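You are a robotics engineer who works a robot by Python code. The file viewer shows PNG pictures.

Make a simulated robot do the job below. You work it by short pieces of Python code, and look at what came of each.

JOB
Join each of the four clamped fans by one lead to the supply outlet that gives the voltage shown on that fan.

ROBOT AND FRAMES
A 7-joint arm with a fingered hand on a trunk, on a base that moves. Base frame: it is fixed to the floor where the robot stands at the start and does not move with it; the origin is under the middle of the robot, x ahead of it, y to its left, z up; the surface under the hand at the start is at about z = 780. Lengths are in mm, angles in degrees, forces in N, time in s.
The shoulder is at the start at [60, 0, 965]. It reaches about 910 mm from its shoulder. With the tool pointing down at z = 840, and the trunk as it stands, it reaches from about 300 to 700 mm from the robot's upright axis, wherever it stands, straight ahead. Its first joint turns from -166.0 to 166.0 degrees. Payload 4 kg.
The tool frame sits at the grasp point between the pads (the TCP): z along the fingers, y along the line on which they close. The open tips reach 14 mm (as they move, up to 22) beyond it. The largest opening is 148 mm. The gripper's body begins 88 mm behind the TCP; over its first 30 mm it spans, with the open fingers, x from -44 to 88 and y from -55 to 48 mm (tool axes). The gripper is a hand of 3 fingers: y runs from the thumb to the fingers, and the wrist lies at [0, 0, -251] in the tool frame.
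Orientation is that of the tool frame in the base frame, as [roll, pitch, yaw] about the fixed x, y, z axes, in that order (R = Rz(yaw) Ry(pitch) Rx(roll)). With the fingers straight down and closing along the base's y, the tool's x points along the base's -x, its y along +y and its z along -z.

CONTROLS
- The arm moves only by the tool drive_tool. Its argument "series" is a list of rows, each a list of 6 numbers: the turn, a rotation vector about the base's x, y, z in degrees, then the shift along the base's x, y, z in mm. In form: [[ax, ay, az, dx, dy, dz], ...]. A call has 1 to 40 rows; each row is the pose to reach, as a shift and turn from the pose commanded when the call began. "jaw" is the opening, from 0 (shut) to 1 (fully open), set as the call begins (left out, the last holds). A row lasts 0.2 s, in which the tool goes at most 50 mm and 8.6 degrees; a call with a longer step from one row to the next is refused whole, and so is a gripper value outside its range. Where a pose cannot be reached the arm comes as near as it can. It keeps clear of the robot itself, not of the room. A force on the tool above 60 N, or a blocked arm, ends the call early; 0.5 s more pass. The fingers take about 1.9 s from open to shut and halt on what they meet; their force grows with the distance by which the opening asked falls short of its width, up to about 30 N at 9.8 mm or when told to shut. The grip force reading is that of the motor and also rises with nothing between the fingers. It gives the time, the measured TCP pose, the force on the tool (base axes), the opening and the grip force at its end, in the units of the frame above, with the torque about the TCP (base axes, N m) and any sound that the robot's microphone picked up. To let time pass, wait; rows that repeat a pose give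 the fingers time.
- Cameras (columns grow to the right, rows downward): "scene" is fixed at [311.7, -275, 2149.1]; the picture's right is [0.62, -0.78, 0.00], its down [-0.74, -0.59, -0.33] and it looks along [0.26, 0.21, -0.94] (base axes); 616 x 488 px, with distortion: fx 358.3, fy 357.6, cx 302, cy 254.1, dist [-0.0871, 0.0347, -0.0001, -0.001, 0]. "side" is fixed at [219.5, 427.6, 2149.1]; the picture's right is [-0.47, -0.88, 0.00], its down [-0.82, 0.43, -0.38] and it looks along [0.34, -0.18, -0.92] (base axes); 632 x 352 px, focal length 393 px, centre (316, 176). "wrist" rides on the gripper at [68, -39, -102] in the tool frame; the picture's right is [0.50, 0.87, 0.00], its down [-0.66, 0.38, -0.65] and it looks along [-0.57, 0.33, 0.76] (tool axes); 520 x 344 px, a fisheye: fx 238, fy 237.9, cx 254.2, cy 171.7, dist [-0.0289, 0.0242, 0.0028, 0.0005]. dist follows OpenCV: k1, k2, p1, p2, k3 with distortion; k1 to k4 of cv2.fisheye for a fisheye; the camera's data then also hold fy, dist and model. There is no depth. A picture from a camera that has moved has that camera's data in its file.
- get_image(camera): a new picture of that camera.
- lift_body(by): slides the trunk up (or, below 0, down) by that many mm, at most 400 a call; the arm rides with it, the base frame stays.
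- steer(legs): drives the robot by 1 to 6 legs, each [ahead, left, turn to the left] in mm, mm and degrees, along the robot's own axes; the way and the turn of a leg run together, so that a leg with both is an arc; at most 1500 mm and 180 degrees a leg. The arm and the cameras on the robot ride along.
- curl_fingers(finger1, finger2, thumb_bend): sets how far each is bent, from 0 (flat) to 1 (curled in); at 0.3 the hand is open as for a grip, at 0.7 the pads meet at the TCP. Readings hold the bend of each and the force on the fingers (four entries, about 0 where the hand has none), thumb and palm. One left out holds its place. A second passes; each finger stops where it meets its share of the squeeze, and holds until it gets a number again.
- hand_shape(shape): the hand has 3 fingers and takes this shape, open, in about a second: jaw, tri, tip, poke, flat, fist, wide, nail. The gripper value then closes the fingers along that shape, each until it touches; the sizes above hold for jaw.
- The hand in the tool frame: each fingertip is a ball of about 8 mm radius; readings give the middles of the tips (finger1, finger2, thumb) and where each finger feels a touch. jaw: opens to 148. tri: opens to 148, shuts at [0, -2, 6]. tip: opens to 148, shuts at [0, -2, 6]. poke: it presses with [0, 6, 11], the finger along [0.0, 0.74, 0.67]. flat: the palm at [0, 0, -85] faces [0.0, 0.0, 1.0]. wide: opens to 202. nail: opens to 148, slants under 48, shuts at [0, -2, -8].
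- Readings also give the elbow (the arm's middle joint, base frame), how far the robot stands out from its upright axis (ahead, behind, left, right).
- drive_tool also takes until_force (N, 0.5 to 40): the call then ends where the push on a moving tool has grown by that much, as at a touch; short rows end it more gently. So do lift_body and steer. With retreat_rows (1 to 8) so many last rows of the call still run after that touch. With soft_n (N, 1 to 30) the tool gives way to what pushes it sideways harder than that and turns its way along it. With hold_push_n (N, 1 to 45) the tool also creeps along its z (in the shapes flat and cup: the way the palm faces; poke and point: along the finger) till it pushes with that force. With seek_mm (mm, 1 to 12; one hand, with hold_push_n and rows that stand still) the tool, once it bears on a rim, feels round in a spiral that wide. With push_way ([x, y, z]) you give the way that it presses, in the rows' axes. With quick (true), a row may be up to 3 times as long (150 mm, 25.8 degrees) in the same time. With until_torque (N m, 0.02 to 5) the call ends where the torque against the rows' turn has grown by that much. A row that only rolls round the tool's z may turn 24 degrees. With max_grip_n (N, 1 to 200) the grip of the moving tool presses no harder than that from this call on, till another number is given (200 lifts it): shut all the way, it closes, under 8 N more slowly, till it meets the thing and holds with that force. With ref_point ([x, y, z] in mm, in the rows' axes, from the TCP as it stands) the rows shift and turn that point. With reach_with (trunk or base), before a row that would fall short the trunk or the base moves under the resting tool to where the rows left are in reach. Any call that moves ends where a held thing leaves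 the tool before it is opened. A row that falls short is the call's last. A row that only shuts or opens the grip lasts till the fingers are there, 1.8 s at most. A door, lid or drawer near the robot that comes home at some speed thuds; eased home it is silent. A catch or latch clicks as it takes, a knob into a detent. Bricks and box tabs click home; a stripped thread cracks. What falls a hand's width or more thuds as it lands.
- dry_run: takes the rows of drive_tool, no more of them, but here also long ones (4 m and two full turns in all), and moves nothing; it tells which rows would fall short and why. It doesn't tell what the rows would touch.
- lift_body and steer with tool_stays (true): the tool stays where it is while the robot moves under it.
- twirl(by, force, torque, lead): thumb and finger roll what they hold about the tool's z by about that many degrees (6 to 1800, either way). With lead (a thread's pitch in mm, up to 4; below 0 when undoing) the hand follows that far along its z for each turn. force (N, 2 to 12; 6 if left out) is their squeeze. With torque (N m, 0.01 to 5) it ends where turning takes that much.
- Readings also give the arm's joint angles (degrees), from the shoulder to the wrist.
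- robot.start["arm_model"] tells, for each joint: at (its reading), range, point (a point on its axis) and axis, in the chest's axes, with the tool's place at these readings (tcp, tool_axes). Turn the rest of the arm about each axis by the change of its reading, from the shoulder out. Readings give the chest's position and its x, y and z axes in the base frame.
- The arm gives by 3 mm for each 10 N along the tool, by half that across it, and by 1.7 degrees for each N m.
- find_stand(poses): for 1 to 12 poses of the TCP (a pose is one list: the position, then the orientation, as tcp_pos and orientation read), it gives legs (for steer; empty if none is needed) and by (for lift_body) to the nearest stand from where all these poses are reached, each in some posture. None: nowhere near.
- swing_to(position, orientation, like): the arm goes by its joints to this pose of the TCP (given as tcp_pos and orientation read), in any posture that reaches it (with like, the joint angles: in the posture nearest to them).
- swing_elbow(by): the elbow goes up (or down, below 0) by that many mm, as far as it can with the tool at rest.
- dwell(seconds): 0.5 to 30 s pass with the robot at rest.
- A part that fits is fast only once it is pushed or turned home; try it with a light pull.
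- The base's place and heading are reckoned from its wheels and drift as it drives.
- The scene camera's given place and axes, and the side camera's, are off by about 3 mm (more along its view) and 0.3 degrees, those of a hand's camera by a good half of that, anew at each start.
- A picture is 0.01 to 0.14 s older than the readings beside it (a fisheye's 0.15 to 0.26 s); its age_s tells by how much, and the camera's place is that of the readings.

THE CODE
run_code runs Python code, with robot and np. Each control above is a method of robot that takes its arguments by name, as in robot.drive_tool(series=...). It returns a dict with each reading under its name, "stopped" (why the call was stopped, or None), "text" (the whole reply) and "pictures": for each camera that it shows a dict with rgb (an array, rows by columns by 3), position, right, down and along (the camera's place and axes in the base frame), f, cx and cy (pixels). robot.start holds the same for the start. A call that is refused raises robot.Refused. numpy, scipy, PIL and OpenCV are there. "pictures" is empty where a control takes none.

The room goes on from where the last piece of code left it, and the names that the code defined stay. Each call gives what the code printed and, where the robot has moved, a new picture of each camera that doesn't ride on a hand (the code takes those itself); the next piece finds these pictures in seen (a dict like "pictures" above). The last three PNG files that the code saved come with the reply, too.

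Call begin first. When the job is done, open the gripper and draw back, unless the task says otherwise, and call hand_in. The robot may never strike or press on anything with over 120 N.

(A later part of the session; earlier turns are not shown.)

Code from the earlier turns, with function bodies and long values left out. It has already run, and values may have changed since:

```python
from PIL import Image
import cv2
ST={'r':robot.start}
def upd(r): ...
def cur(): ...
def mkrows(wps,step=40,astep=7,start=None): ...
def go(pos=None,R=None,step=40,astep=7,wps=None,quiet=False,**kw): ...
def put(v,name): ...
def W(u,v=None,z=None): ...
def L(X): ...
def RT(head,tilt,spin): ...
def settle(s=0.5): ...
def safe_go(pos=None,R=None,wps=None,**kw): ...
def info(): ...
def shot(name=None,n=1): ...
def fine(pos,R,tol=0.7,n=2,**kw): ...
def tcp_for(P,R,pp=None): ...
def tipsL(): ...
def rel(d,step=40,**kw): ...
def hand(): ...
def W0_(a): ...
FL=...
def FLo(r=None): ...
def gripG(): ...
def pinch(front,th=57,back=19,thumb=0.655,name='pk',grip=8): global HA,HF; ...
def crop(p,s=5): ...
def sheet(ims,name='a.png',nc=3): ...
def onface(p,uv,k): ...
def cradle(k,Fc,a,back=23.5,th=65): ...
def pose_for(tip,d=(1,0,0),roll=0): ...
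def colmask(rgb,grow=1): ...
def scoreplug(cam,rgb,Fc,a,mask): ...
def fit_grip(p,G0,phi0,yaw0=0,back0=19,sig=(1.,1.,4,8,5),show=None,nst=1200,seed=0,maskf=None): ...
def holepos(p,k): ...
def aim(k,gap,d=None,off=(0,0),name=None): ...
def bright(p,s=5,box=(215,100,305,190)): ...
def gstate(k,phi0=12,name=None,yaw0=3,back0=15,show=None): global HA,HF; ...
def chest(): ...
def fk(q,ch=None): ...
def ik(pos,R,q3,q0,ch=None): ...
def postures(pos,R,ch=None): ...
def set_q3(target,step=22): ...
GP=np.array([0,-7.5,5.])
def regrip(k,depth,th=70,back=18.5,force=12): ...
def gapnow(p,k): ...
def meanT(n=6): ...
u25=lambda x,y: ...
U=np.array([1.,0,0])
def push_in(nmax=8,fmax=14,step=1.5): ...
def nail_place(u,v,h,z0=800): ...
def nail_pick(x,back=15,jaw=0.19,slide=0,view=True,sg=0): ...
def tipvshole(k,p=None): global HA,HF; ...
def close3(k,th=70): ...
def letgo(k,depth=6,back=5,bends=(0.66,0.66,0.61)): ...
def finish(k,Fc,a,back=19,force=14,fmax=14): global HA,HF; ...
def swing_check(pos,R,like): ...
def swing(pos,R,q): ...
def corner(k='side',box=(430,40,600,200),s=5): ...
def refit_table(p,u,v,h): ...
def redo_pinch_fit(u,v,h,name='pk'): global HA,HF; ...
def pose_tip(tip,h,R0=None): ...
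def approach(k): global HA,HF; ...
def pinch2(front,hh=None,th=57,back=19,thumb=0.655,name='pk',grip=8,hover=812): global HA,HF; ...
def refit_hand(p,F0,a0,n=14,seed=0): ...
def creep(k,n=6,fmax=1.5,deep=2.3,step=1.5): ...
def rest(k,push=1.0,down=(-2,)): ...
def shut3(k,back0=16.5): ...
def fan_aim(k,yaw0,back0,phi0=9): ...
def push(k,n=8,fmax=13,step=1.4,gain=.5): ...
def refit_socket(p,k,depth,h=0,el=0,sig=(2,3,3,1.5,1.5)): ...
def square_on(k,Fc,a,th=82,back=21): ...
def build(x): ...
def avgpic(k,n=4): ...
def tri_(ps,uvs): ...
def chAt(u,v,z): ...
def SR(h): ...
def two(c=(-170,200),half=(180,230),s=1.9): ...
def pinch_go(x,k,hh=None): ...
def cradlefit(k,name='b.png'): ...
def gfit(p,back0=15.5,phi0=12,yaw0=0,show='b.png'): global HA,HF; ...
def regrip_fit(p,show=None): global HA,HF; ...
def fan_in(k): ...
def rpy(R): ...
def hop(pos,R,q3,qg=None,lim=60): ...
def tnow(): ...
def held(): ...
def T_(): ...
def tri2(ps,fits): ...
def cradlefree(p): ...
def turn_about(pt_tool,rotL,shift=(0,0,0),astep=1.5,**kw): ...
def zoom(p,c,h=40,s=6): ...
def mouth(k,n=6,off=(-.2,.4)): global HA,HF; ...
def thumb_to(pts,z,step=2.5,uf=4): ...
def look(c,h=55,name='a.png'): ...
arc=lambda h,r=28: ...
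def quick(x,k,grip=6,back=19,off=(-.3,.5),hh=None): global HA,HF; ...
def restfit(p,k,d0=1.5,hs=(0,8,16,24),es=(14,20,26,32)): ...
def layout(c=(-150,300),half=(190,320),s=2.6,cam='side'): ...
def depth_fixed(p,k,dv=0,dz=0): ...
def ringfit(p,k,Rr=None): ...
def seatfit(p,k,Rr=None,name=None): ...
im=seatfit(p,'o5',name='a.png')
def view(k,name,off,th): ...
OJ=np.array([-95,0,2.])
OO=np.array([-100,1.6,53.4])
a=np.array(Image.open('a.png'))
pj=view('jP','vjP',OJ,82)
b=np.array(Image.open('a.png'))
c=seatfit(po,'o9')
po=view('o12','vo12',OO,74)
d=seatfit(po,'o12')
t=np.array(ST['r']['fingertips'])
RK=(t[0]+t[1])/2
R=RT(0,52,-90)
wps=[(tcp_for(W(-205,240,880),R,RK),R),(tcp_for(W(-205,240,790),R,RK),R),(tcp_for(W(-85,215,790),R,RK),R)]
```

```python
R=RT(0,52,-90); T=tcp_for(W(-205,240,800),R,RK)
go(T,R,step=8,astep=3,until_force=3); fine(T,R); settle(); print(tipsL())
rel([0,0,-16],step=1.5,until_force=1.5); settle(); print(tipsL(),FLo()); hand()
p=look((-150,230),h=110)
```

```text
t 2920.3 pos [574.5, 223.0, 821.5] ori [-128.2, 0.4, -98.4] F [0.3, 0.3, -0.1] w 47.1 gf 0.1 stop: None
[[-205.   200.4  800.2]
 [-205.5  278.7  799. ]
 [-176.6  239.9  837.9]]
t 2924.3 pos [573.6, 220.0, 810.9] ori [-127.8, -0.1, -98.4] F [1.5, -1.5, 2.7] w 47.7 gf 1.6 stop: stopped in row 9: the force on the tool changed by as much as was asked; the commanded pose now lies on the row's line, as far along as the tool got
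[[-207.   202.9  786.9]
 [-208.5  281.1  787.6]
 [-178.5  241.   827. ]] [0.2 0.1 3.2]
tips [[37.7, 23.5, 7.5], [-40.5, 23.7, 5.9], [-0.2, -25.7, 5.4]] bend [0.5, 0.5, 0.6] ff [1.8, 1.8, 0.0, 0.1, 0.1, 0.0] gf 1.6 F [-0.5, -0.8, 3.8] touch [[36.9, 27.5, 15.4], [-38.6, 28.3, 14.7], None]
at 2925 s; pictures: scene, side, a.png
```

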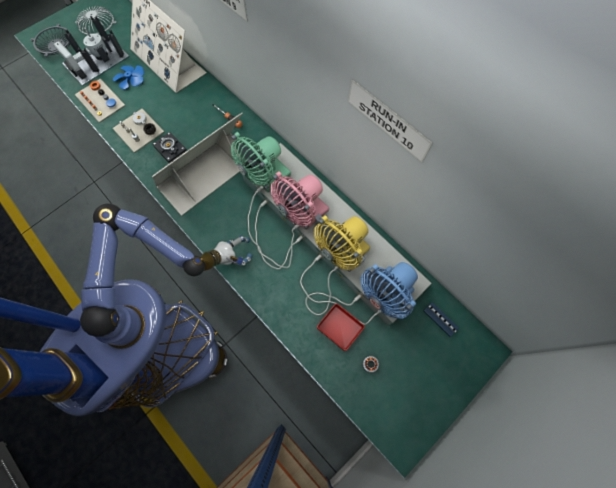

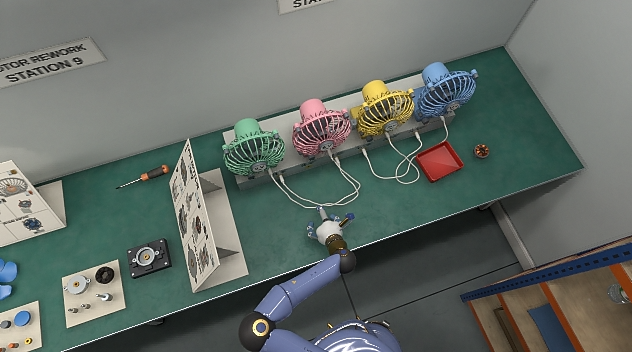

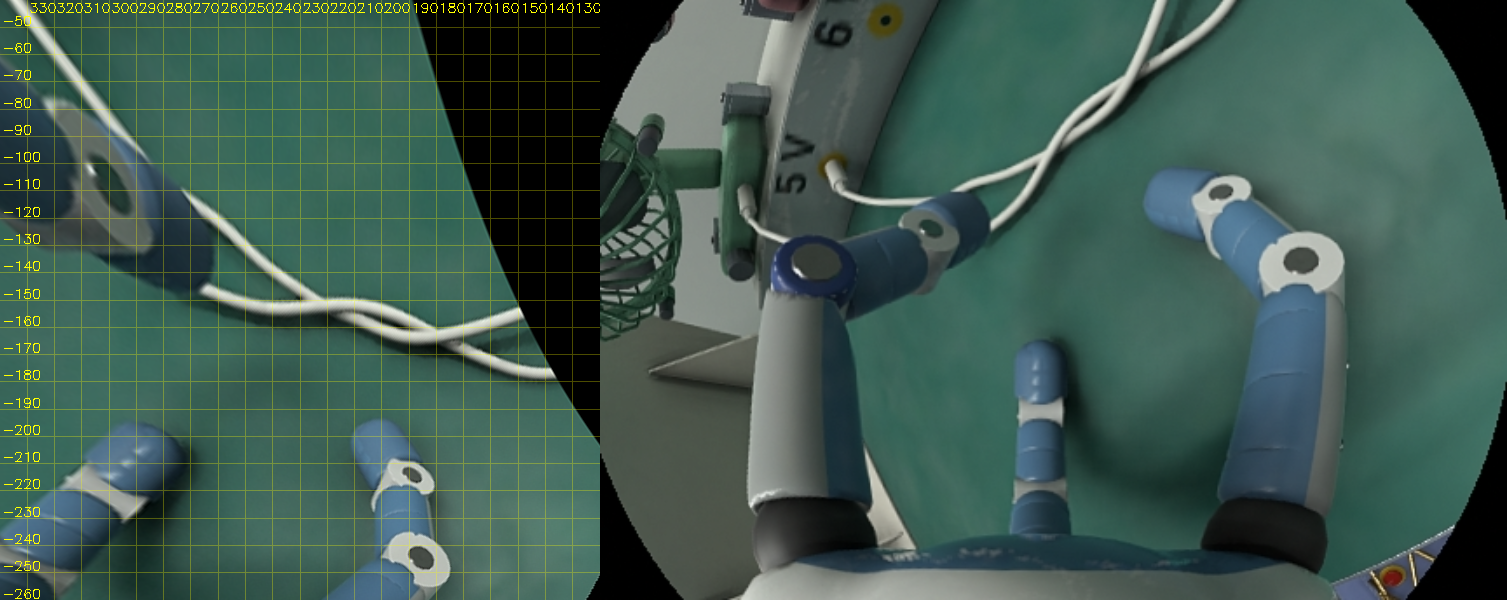

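```python
rel([0,0,2],step=1); settle(); print(tipsL(),FLo())
def rake(u,v,z=789.3,uf=3):
    R=RT(0,52,-90); T=tcp_for(W(u,v,z),R,RK)
    r=go(T,R,step=4,astep=2,until_force=uf); settle(); print(tipsL().ravel(),FLo(),ST['r']['finger forces'])
rake(-125,230)
p=shot(n=2); put(cv2.resize(p['rgb'],(1040,688),interpolation=cv2.INTER_CUBIC),'a.png'); put(layout(s=2),'b.png')
```

```text
t 2926.4 pos [573.6, 220.1, 813.6] ori [-127.9, -0.1, -98.4] F [0.7, 0.4, 0.5] w 47.9 gf 0.1 stop: stopped in row 2: the held thing left the tool; the commanded pose is now the measured one
[[-207.   200.8  792. ]
 [-206.4  279.3  791.8]
 [-177.2  240.3  830.6]] [-0.3 -0.2 -0.2]
t 2931.0 pos [631.4, 203.2, 809.4] ori [-127.9, -0.1, -98.4] F [-0.3, 0.4, 3.1] w 46.7 gf 1.3 stop: stopped in row 18: the force on the tool changed by as much as was asked; the commanded pose now lies on the row's line, as far along as the tool got
[-146.4  192.3  789.1 -147.4  271.5  788.5 -117.6  232.4  826.4] [-0.1  0.2  2.1] [1.1, 1.8, 0.1, 0.0, 0.1, 0.1]
at 2931 s; pictures: scene, side, a.png, b.png
```

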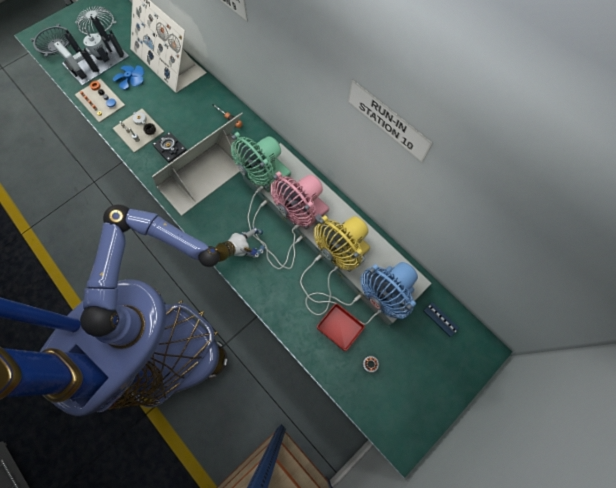

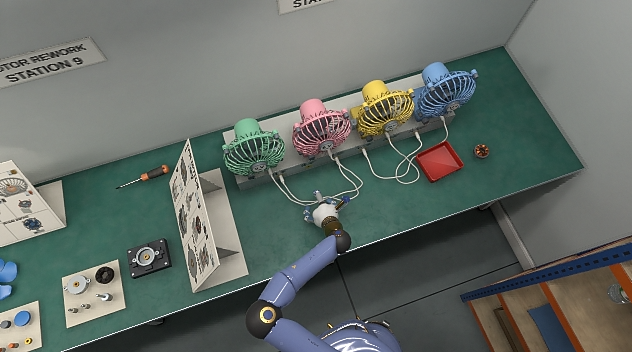

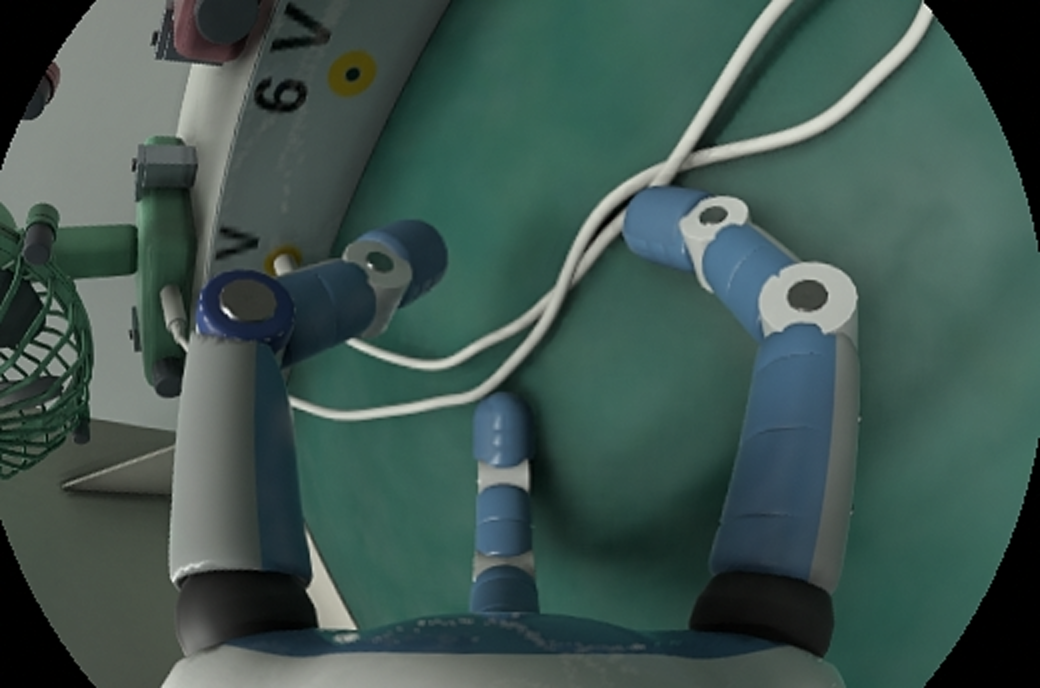

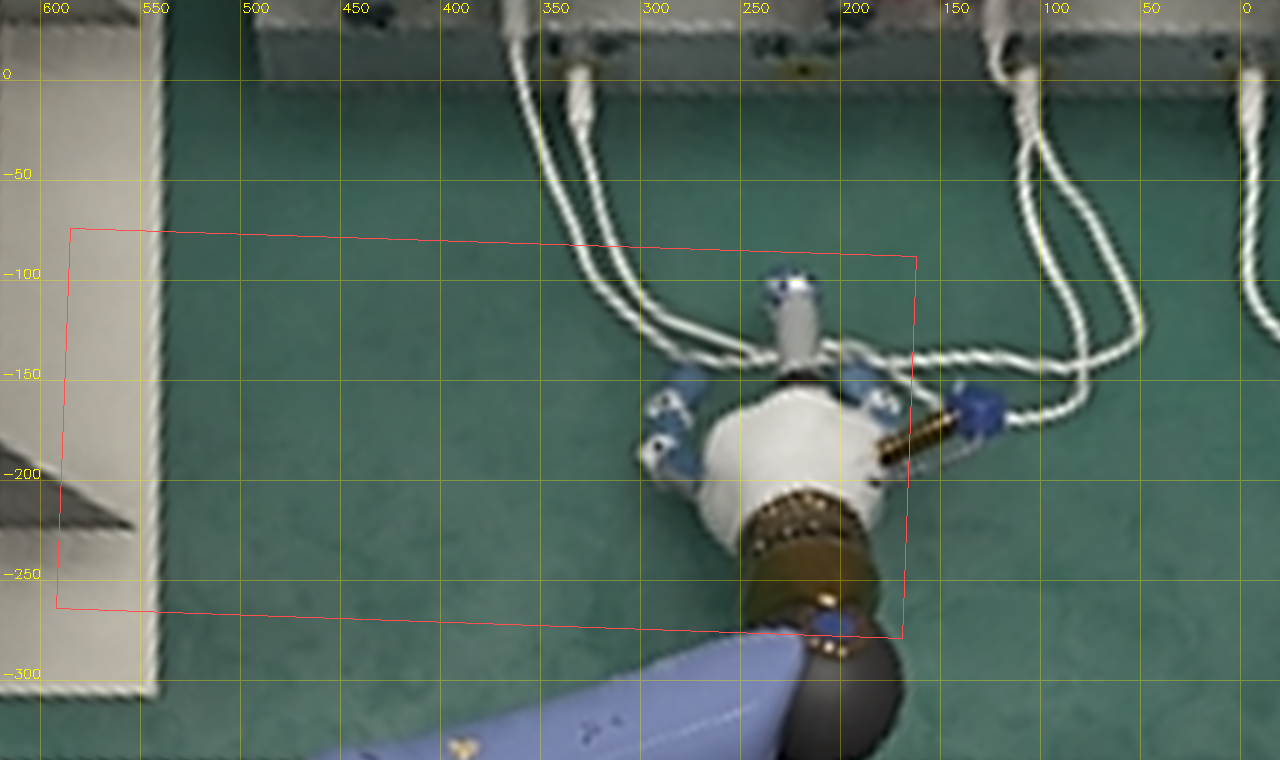

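```python
rel([0,0,1.5],step=1,quiet=True); settle(); print(tipsL().ravel(),FLo())
rake(-100,226,z=790.8)
p=shot(n=2); put(cv2.resize(p['rgb'],(1040,688),interpolation=cv2.INTER_CUBIC),'a.png'); put(layout(s=2),'b.png')
```

```text
[-145.5  193.1  790.1 -146.3  272.7  789.7 -117.   232.9  828.4] [ 0.5 -0.1  0.1]
t 2935.6 pos [675.9, 190.0, 810.2] ori [-127.9, 0.0, -98.4] F [-2.1, 0.7, 1.7] w 47.3 gf 0.1 stop: None
[-100.8  186.1  788.8 -100.3  265.2  788.3  -71.5  225.5  827.4] [-1.1 -0.2  0.6] [0.0, 0.1, 0.0, 0.0, 0.0, 0.1]
at 2936 s; pictures: scene, side, a.png, b.png
```

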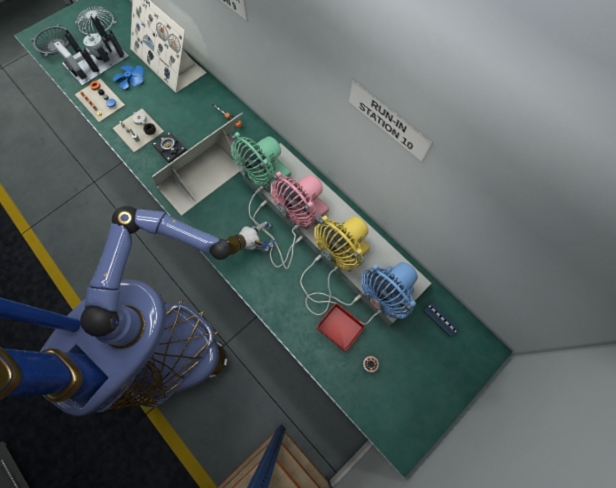

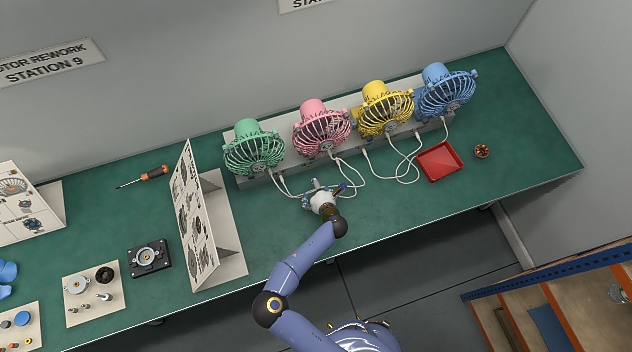

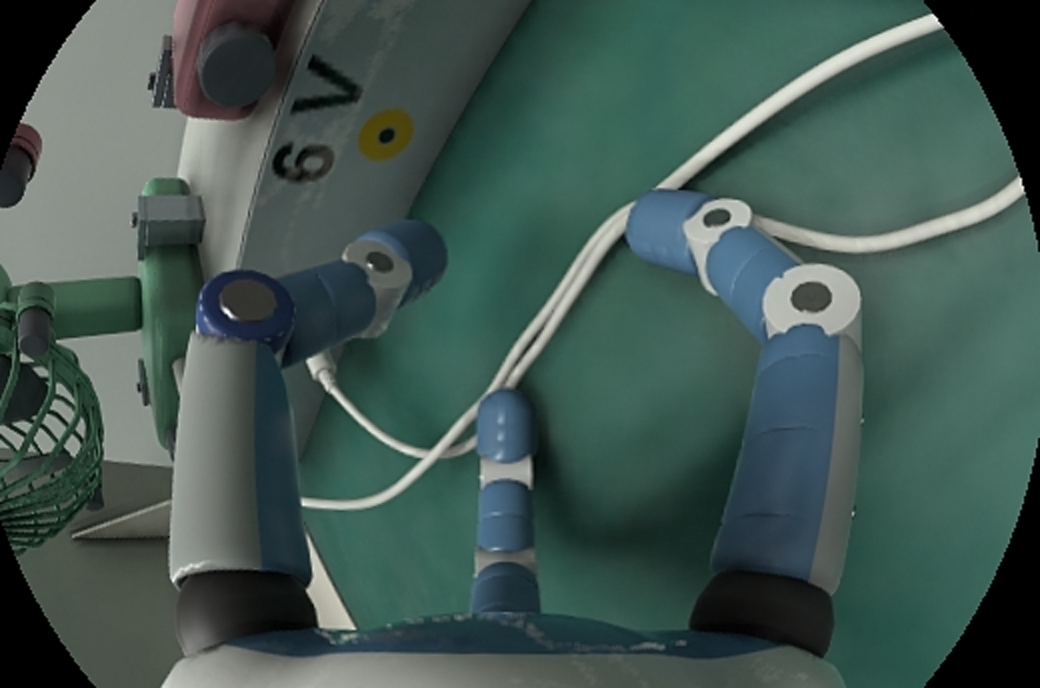

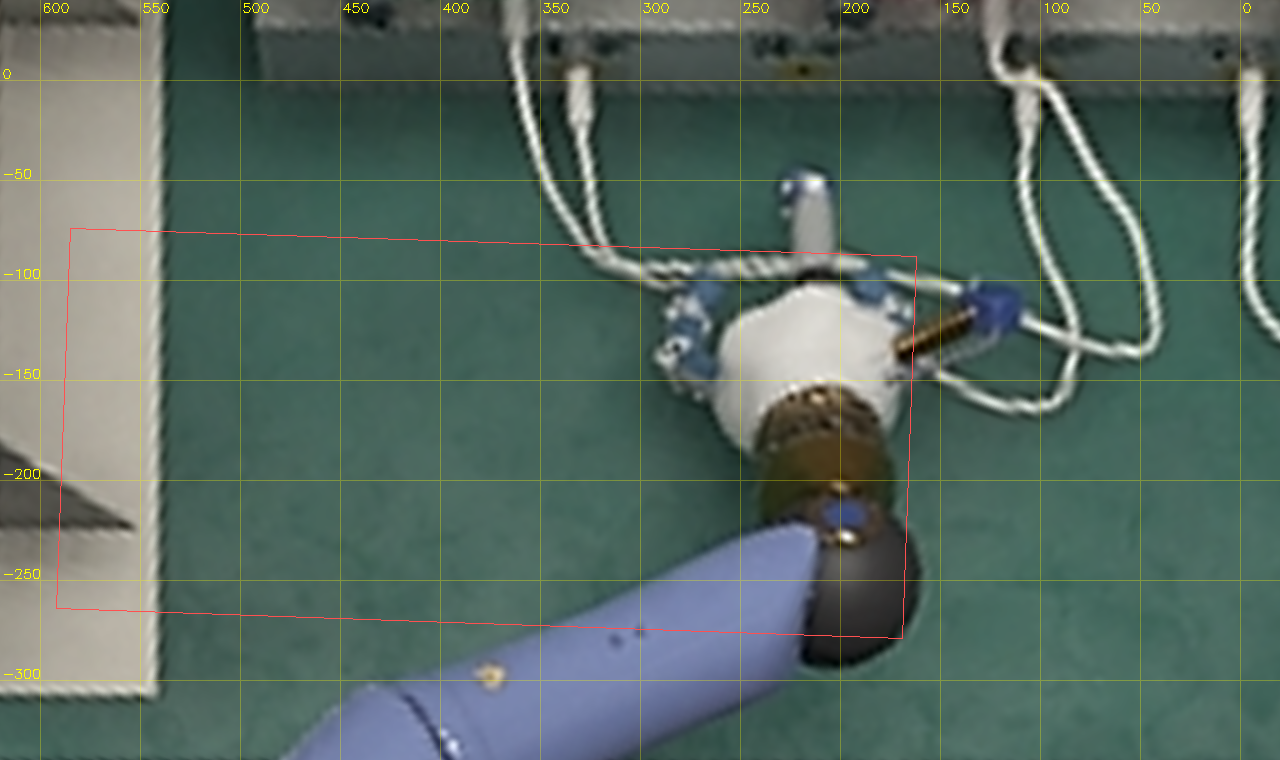

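```python
rel([0,0,1],step=1,quiet=True); settle()
rake(-74,222,z=791)
p=shot(n=2); put(cv2.resize(p['rgb'],(1040,688),interpolation=cv2.INTER_CUBIC),'a.png')
rel([-8,2,2],step=2,until_force=3); rel([-100,30,3],step=5,until_force=3); settle(); print(tipsL().ravel(),FLo())
put(layout(s=2),'b.png')
```

```text
t 2939.2 pos [700.3, 183.3, 812.0] ori [-128.1, 0.2, -98.7] F [-0.3, 0.1, -0.5] w 47.6 gf 0.0 stop: None
[-75.9 183.5 790.3 -76.1 260.5 790.4 -46.3 222.7 828.9] [-0.8 -0.3  0.3] [0.1, 0.1, 0.0, 0.1, 0.0, 0.0]
t 2941.2 pos [693.6, 185.1, 815.9] ori [-128.0, 0.2, -98.7] F [-0.3, -0.6, -0.2] w 47.1 gf 0.0 stop: None
t 2945.8 pos [599.4, 229.6, 818.5] ori [-128.0, 0.2, -98.7] F [0.7, 0.0, 0.1] w 47.1 gf 0.0 stop: None
[-182.3  214.   796.7 -182.6  291.   796.8 -152.7  253.1  835.3] [-0.   0.1  0.5]
at 2946 s; pictures: scene, side, a.png, b.png
```

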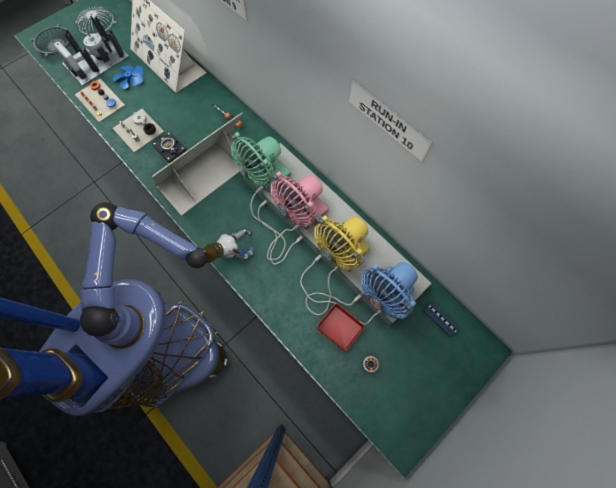

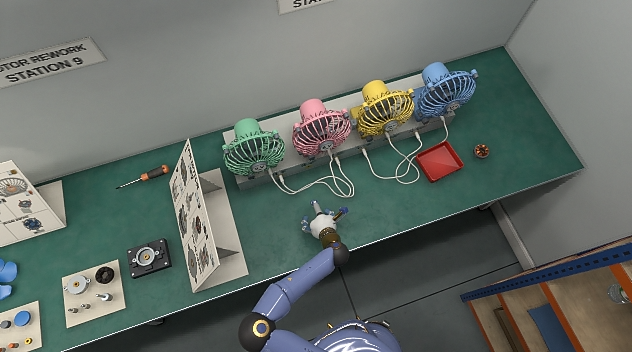

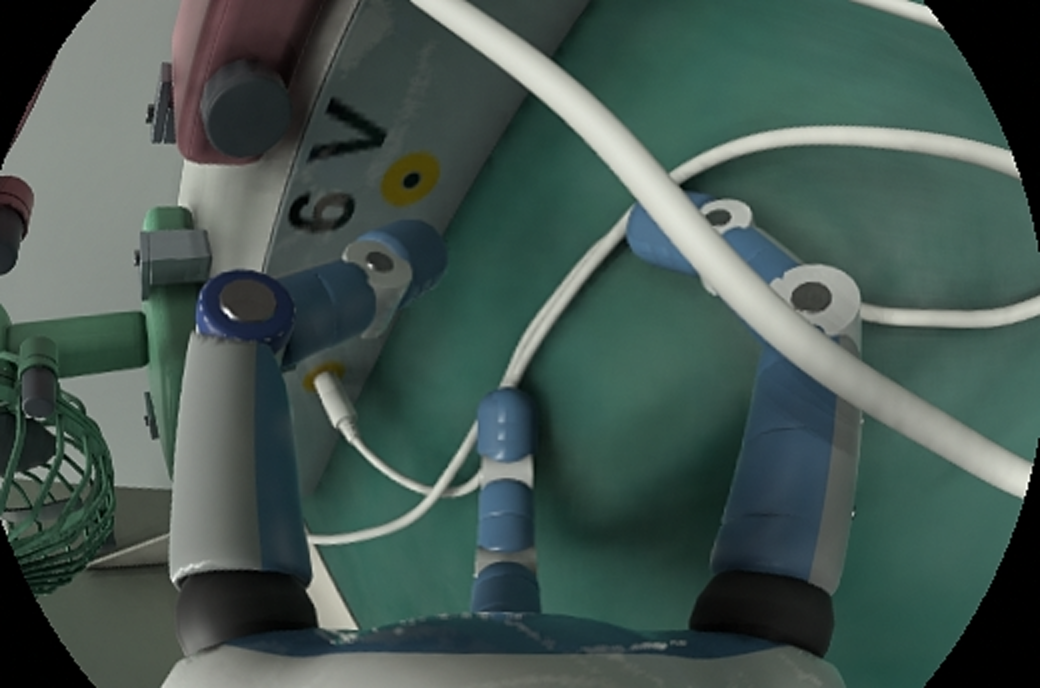

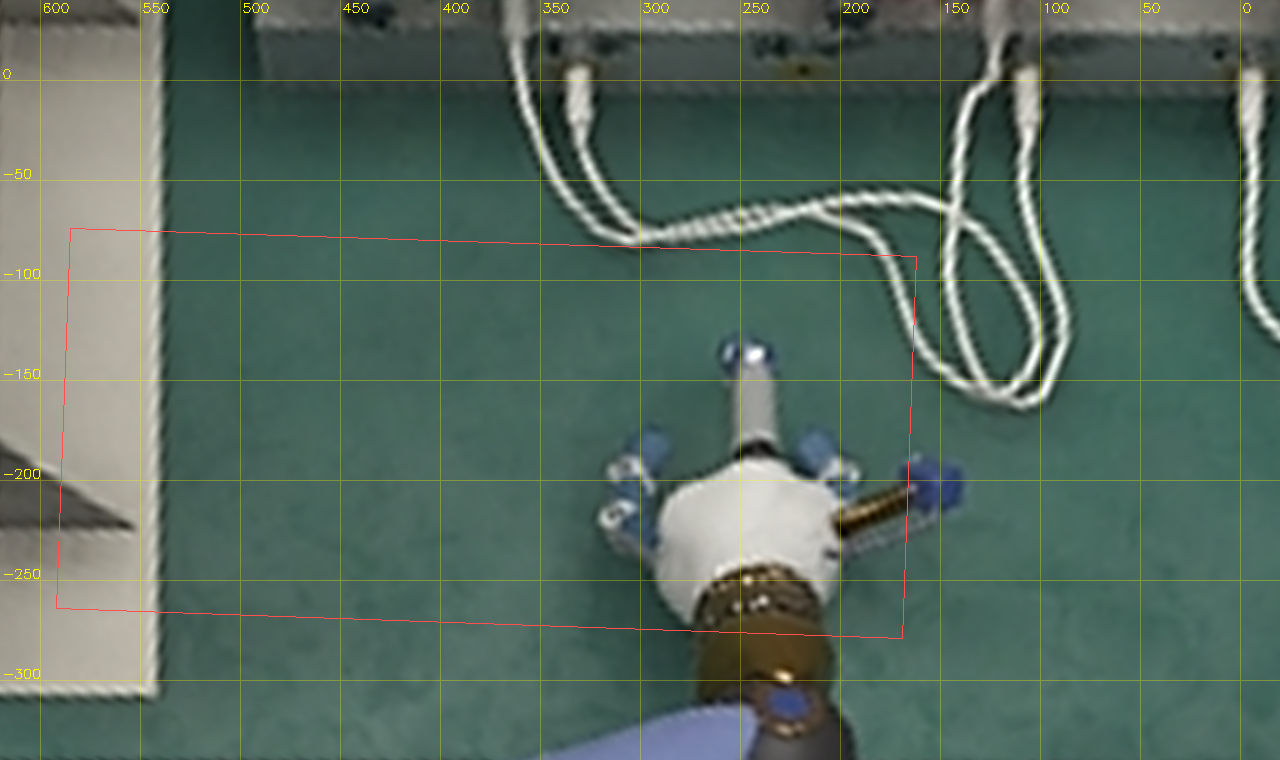

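```python
r=rel([-10,0,95],step=8,until_force=3); print(tipsL().ravel())
upd(robot.curl_fingers(finger1=0.60,finger2=0.60,thumb_bend=0.62))
R=RT(0,82,-90)
safe_go(wps=[(W(-170,230,915),RT(0,70,-90)),(W(-130,139,915),R),(W(-100,139,905),R)],step=12,astep=3,until_force=3); settle(); info(); print(FLo())
p=shot(n=2); put(cv2.resize(p['rgb'],(1300,860),interpolation=cv2.INTER_CUBIC),'a.png')
```

```text
t 2950.7 pos [589.1, 231.8, 912.5] ori [-128.1, 0.2, -98.7] F [-0.4, -0.3, 0.5] w 47.1 gf 0.3 stop: None
[-193.2  214.8  890.8 -193.4  291.8  890.9 -163.5  253.9  929.4]
t 2958.8 pos [654.2, 105.1, 907.0] ori [-98.1, 0.0, -98.4] F [0.7, 0.1, 0.5] w 27.5 gf 0.0 stop: None
L tcp [-100.4  138.3  906.7] elbow [-435.2  430.6 1054.7] wrist [-348.9  137.8  942.1] q [-23.0, 79.2, -71.2, 113.9, -7.0, -78.3, -110.4] base [-13.4, 348.9, -0.4]
[ 0.1 -0.3  0. ]
at 2959 s; pictures: scene, side, a.png
```

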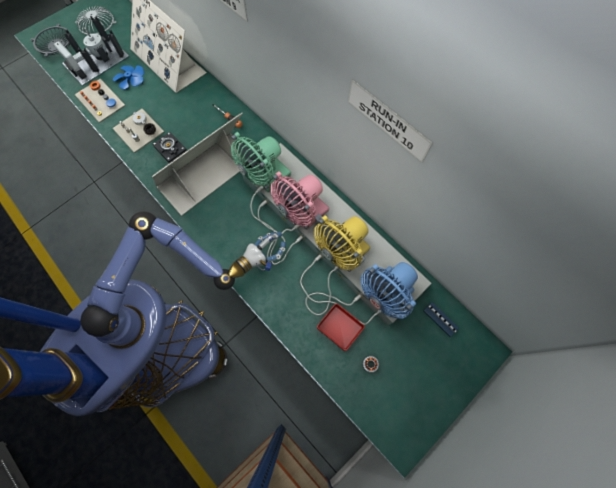

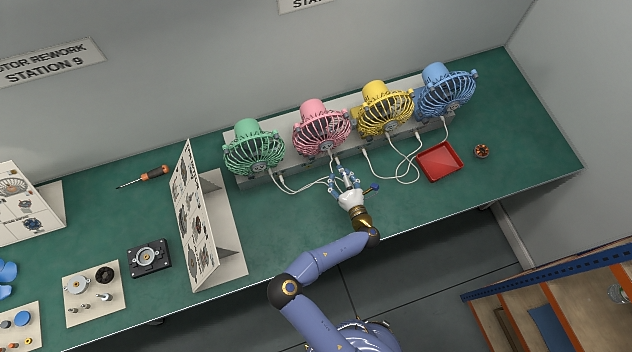

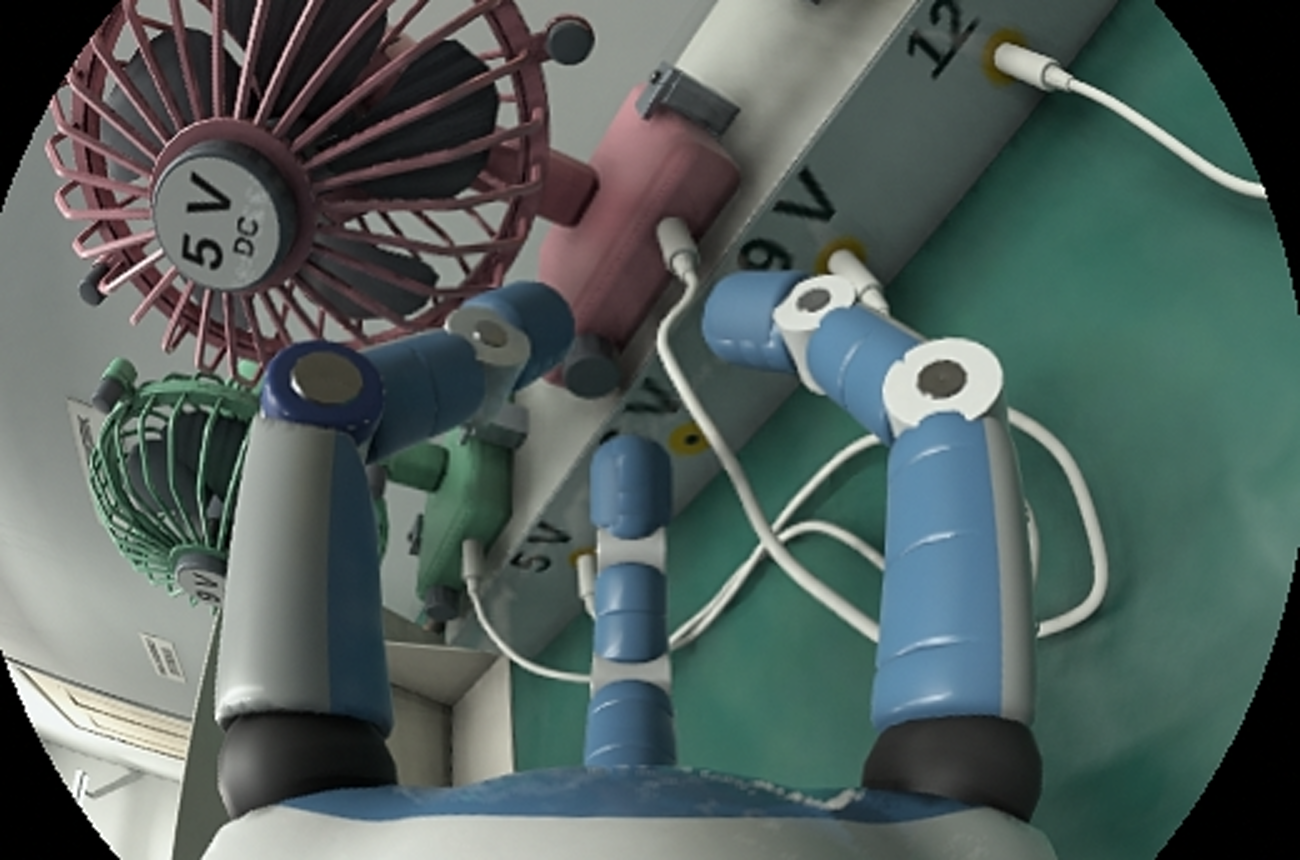

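```python
upd(robot.curl_fingers(finger1=0.61,finger2=0.60,thumb_bend=0.675))
k='jP'; Fc=np.array(FL[k])+[-1.5,0,1]; R=RT(0,82,-90)
T=tcp_for(W(Fc-23*U+[0,0,14]),R,GP); print(L(T))
go(wps=[(W(L(T)+[-45,0,5]),R),(W(L(T)+[-12,0,0]),R)],step=4,until_force=2.5); settle(); hand(); print(FLo())
p=shot(n=2); put(cv2.resize(p['rgb'],(1300,860),interpolation=cv2.INTER_CUBIC),'a.png')
```

```text
[-15.5 137.8 878.8]
t 2964.8 pos [727.6, 92.9, 877.8] ori [-98.1, 0.0, -98.4] F [-0.6, 1.4, -0.5] w 18.1 gf 0.2 stop: None
tips [[21.6, 12.3, 5.8], [-22.9, 12.4, 6.4], [0.0, -12.8, 5.9]] bend [0.61, 0.6, 0.67] ff [0.0, 0.0, 0.0, 0.0, 0.1, 0.1] gf 0.0 F [-1.5, 0.1, -0.6] touch None
[-0.6  0.2  0.2]
at 2965 s; pictures: scene, side, a.png
```

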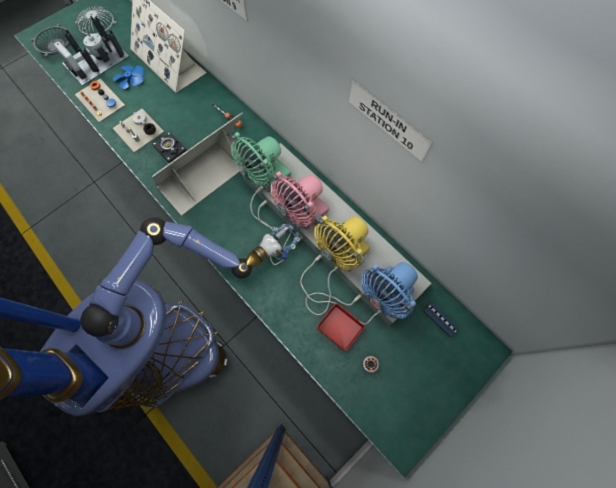

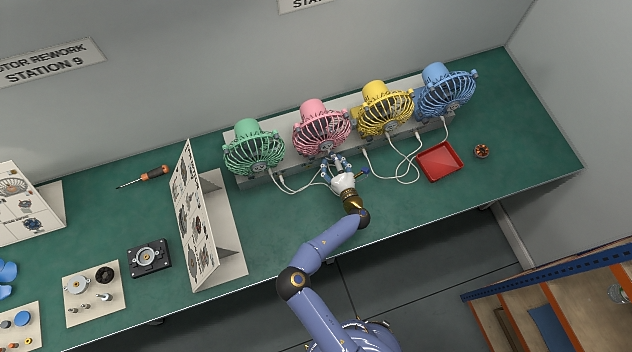

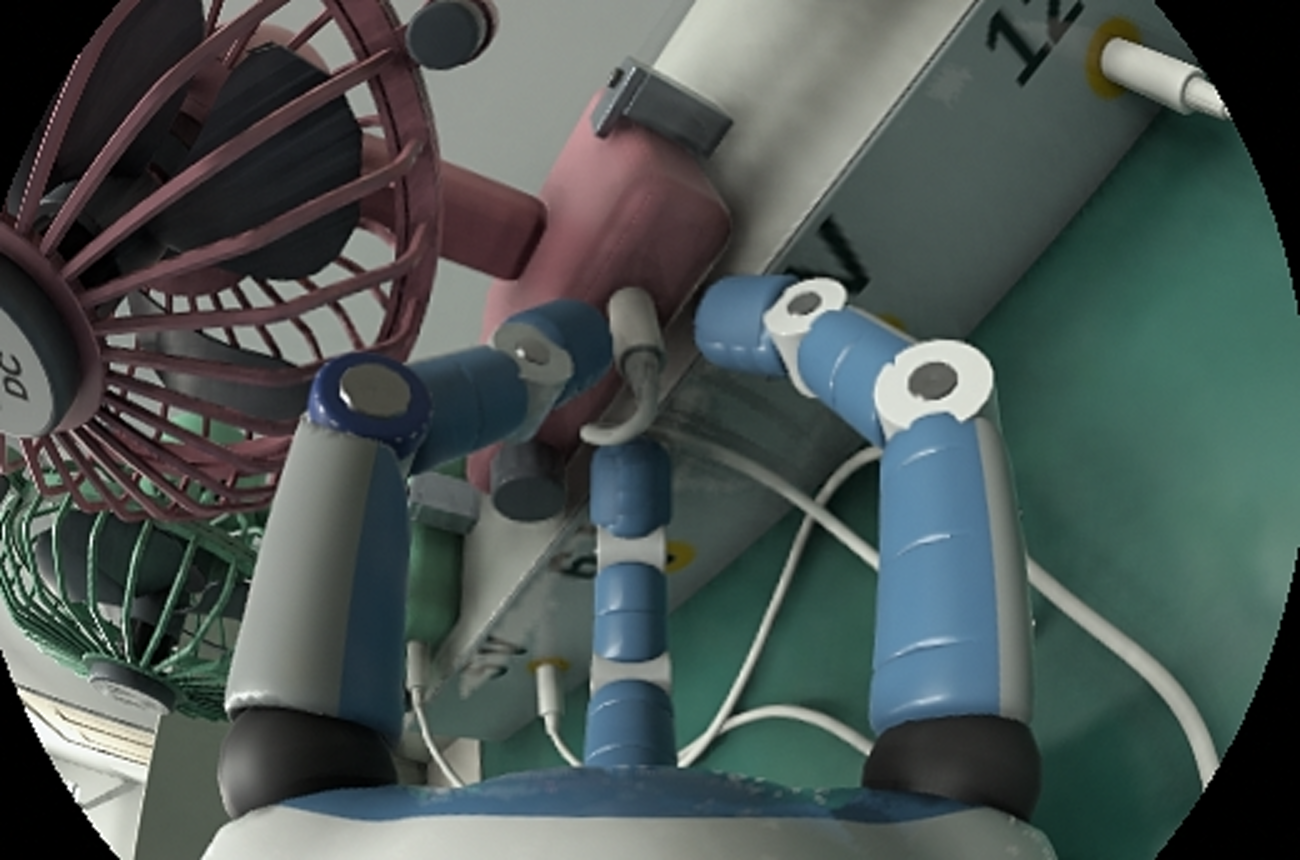

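```python
rel([-35,0,0],step=4,until_force=2.5); settle()
upd(robot.curl_fingers(finger1=0.61,finger2=0.48,thumb_bend=0.675)); settle()
p=shot(n=2); a=cv2.resize(p['rgb'],(1040,688),interpolation=cv2.INTER_CUBIC); put(a,'b.png')
go(W(L(T)+[0,0,3]),R,step=4,until_force=2.5); settle(); hand(); print(FLo())
p=shot(n=2); put(cv2.resize(p['rgb'],(1300,860),interpolation=cv2.INTER_CUBIC),'a.png')
```

```text
t 2967.6 pos [691.6, 99.2, 877.4] ori [-98.1, 0.0, -98.4] F [-0.7, -0.4, 0.7] w 18.1 gf 0.1 stop: None
t 2972.6 pos [738.9, 93.3, 881.6] ori [-97.9, 0.4, -98.8] F [-0.4, 0.4, -0.6] w 18.1 gf 0.0 stop: None
tips [[21.6, 12.3, 5.8], [-42.1, 23.1, 6.2], [0.0, -12.8, 5.9]] bend [0.61, 0.48, 0.67] ff [0.0, 0.0, 0.0, 0.0, 0.1, 0.0] gf 0.1 F [0.5, 0.2, 0.3] touch None
[-0.3  0.4  0.1]
at 2973 s; pictures: scene, side, b.png, a.png
```

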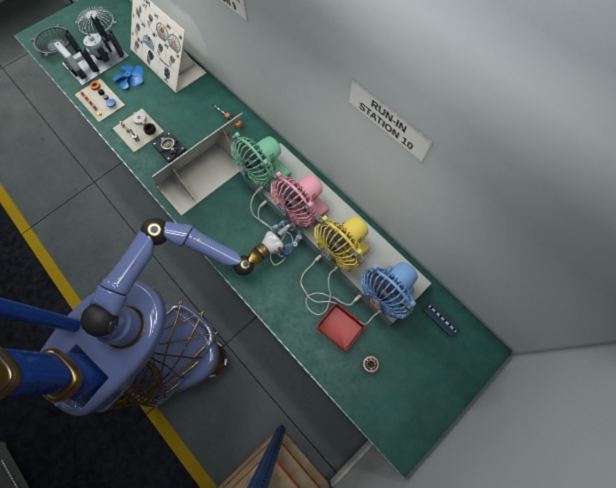

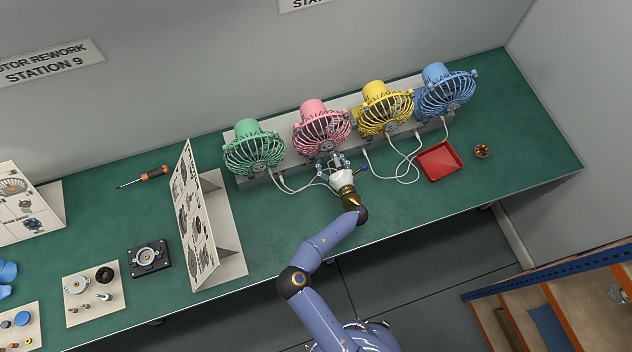

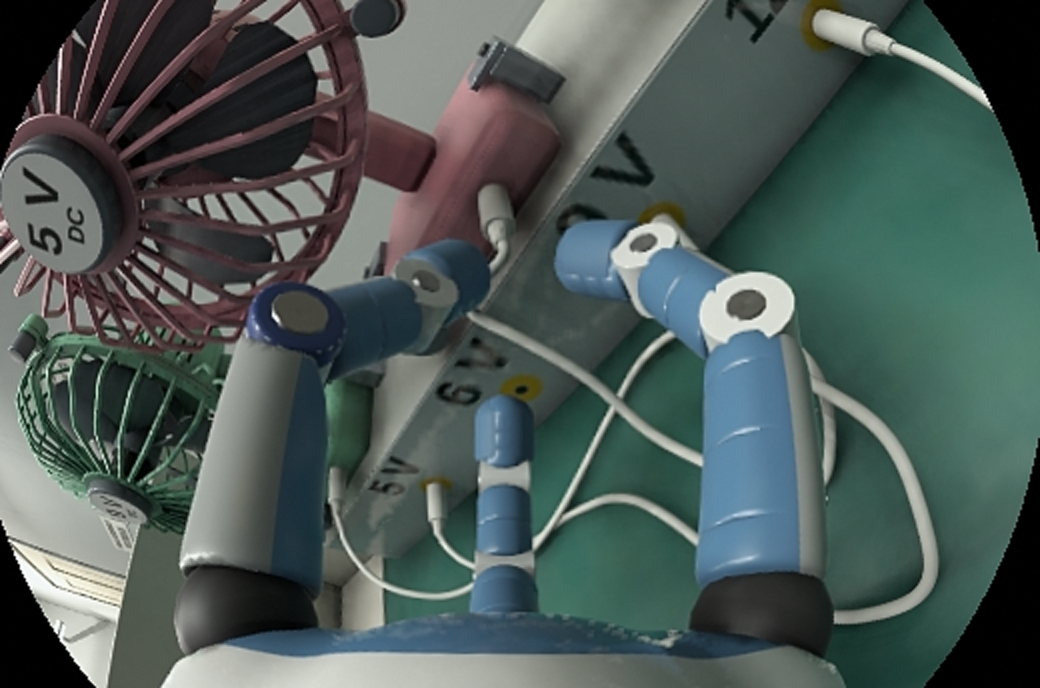

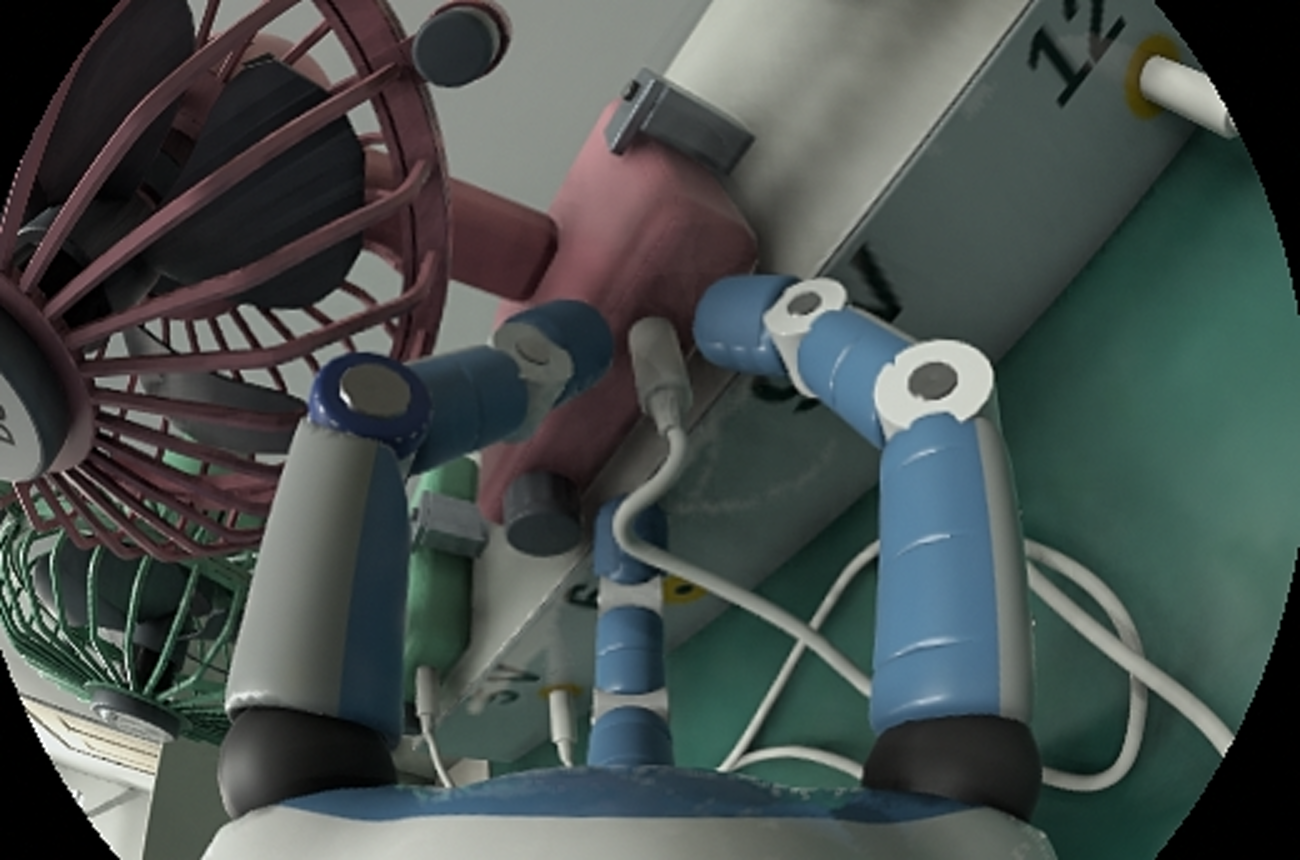

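```python
upd(robot.curl_fingers(finger1=0.62,finger2=0.62,thumb_bend=0.66)); settle(); hand()
rel([0,0,-10],step=2,until_force=2.5,quiet=True); settle()
upd(robot.curl_fingers(finger1=0.635,finger2=0.635,thumb_bend=0.62)); settle(); hand()
b=bright(shot(n=2),box=(205,100,315,210),s=6)
rel([0,0,-7],step=2,until_force=2.5,quiet=True); settle()
upd(robot.curl_fingers(finger1=0.665,finger2=0.665,thumb_bend=0.605)); settle(); hand(); print(FLo())
c=bright(shot(n=2),box=(205,100,315,210),s=6); put(np.hstack([b,c]),'b.png')
Fc,a,x=square_on('jP',Fc,U); print(Fc,a)
```

```text
tips [[19.6, 11.0, 5.4], [-19.8, 12.4, 5.7], [0.4, -14.5, 6.1]] bend [0.62, 0.62, 0.66] ff [0.0, 0.0, 0.0, 0.0, 0.0, 0.1] gf 0.0 F [0.1, -0.7, -0.6] touch None
tips [[18.0, 11.2, 6.5], [-17.4, 9.9, 6.0], [0.1, -23.1, 6.5]] bend [0.63, 0.63, 0.62] ff [0.2, 0.0, 0.0, 0.0, 0.0, 0.0] gf 0.5 F [-0.7, 0.4, -0.2] touch None
tips [[13.7, 8.1, 6.5], [-12.7, 7.9, 6.0], [-0.3, -27.3, 6.0]] bend [0.66, 0.66, 0.6] ff [2.1, 0.0, 0.0, 0.1, 0.0, 0.0] gf 0.9 F [-1.8, -0.2, -0.2] touch [[10.2, 7.7, 14.4], None, None]
[-1.9  0.3  0.5]
tips [[12.6, 7.3, 6.7], [-13.9, 8.2, 6.7], [-0.3, -27.3, 6.0]] bend [0.66, 0.65, 0.6] ff [4.1, 3.2, 0.0, 0.1, 0.1, 0.0] gf 3.6 F [-7.7, -0.6, 1.5] touch [[11.5, 7.6, 16.4], [-12.3, 8.4, 15.1], None]
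socket refit depth,head,elev,dv,dz [ 6.9  0.6 -1.   0.4  1.2] 67 0.25
[ 12.4 138.1 871.9] [ 1.  0. -0.]
at 2984 s; pictures: scene, side, b.png, a.png
```

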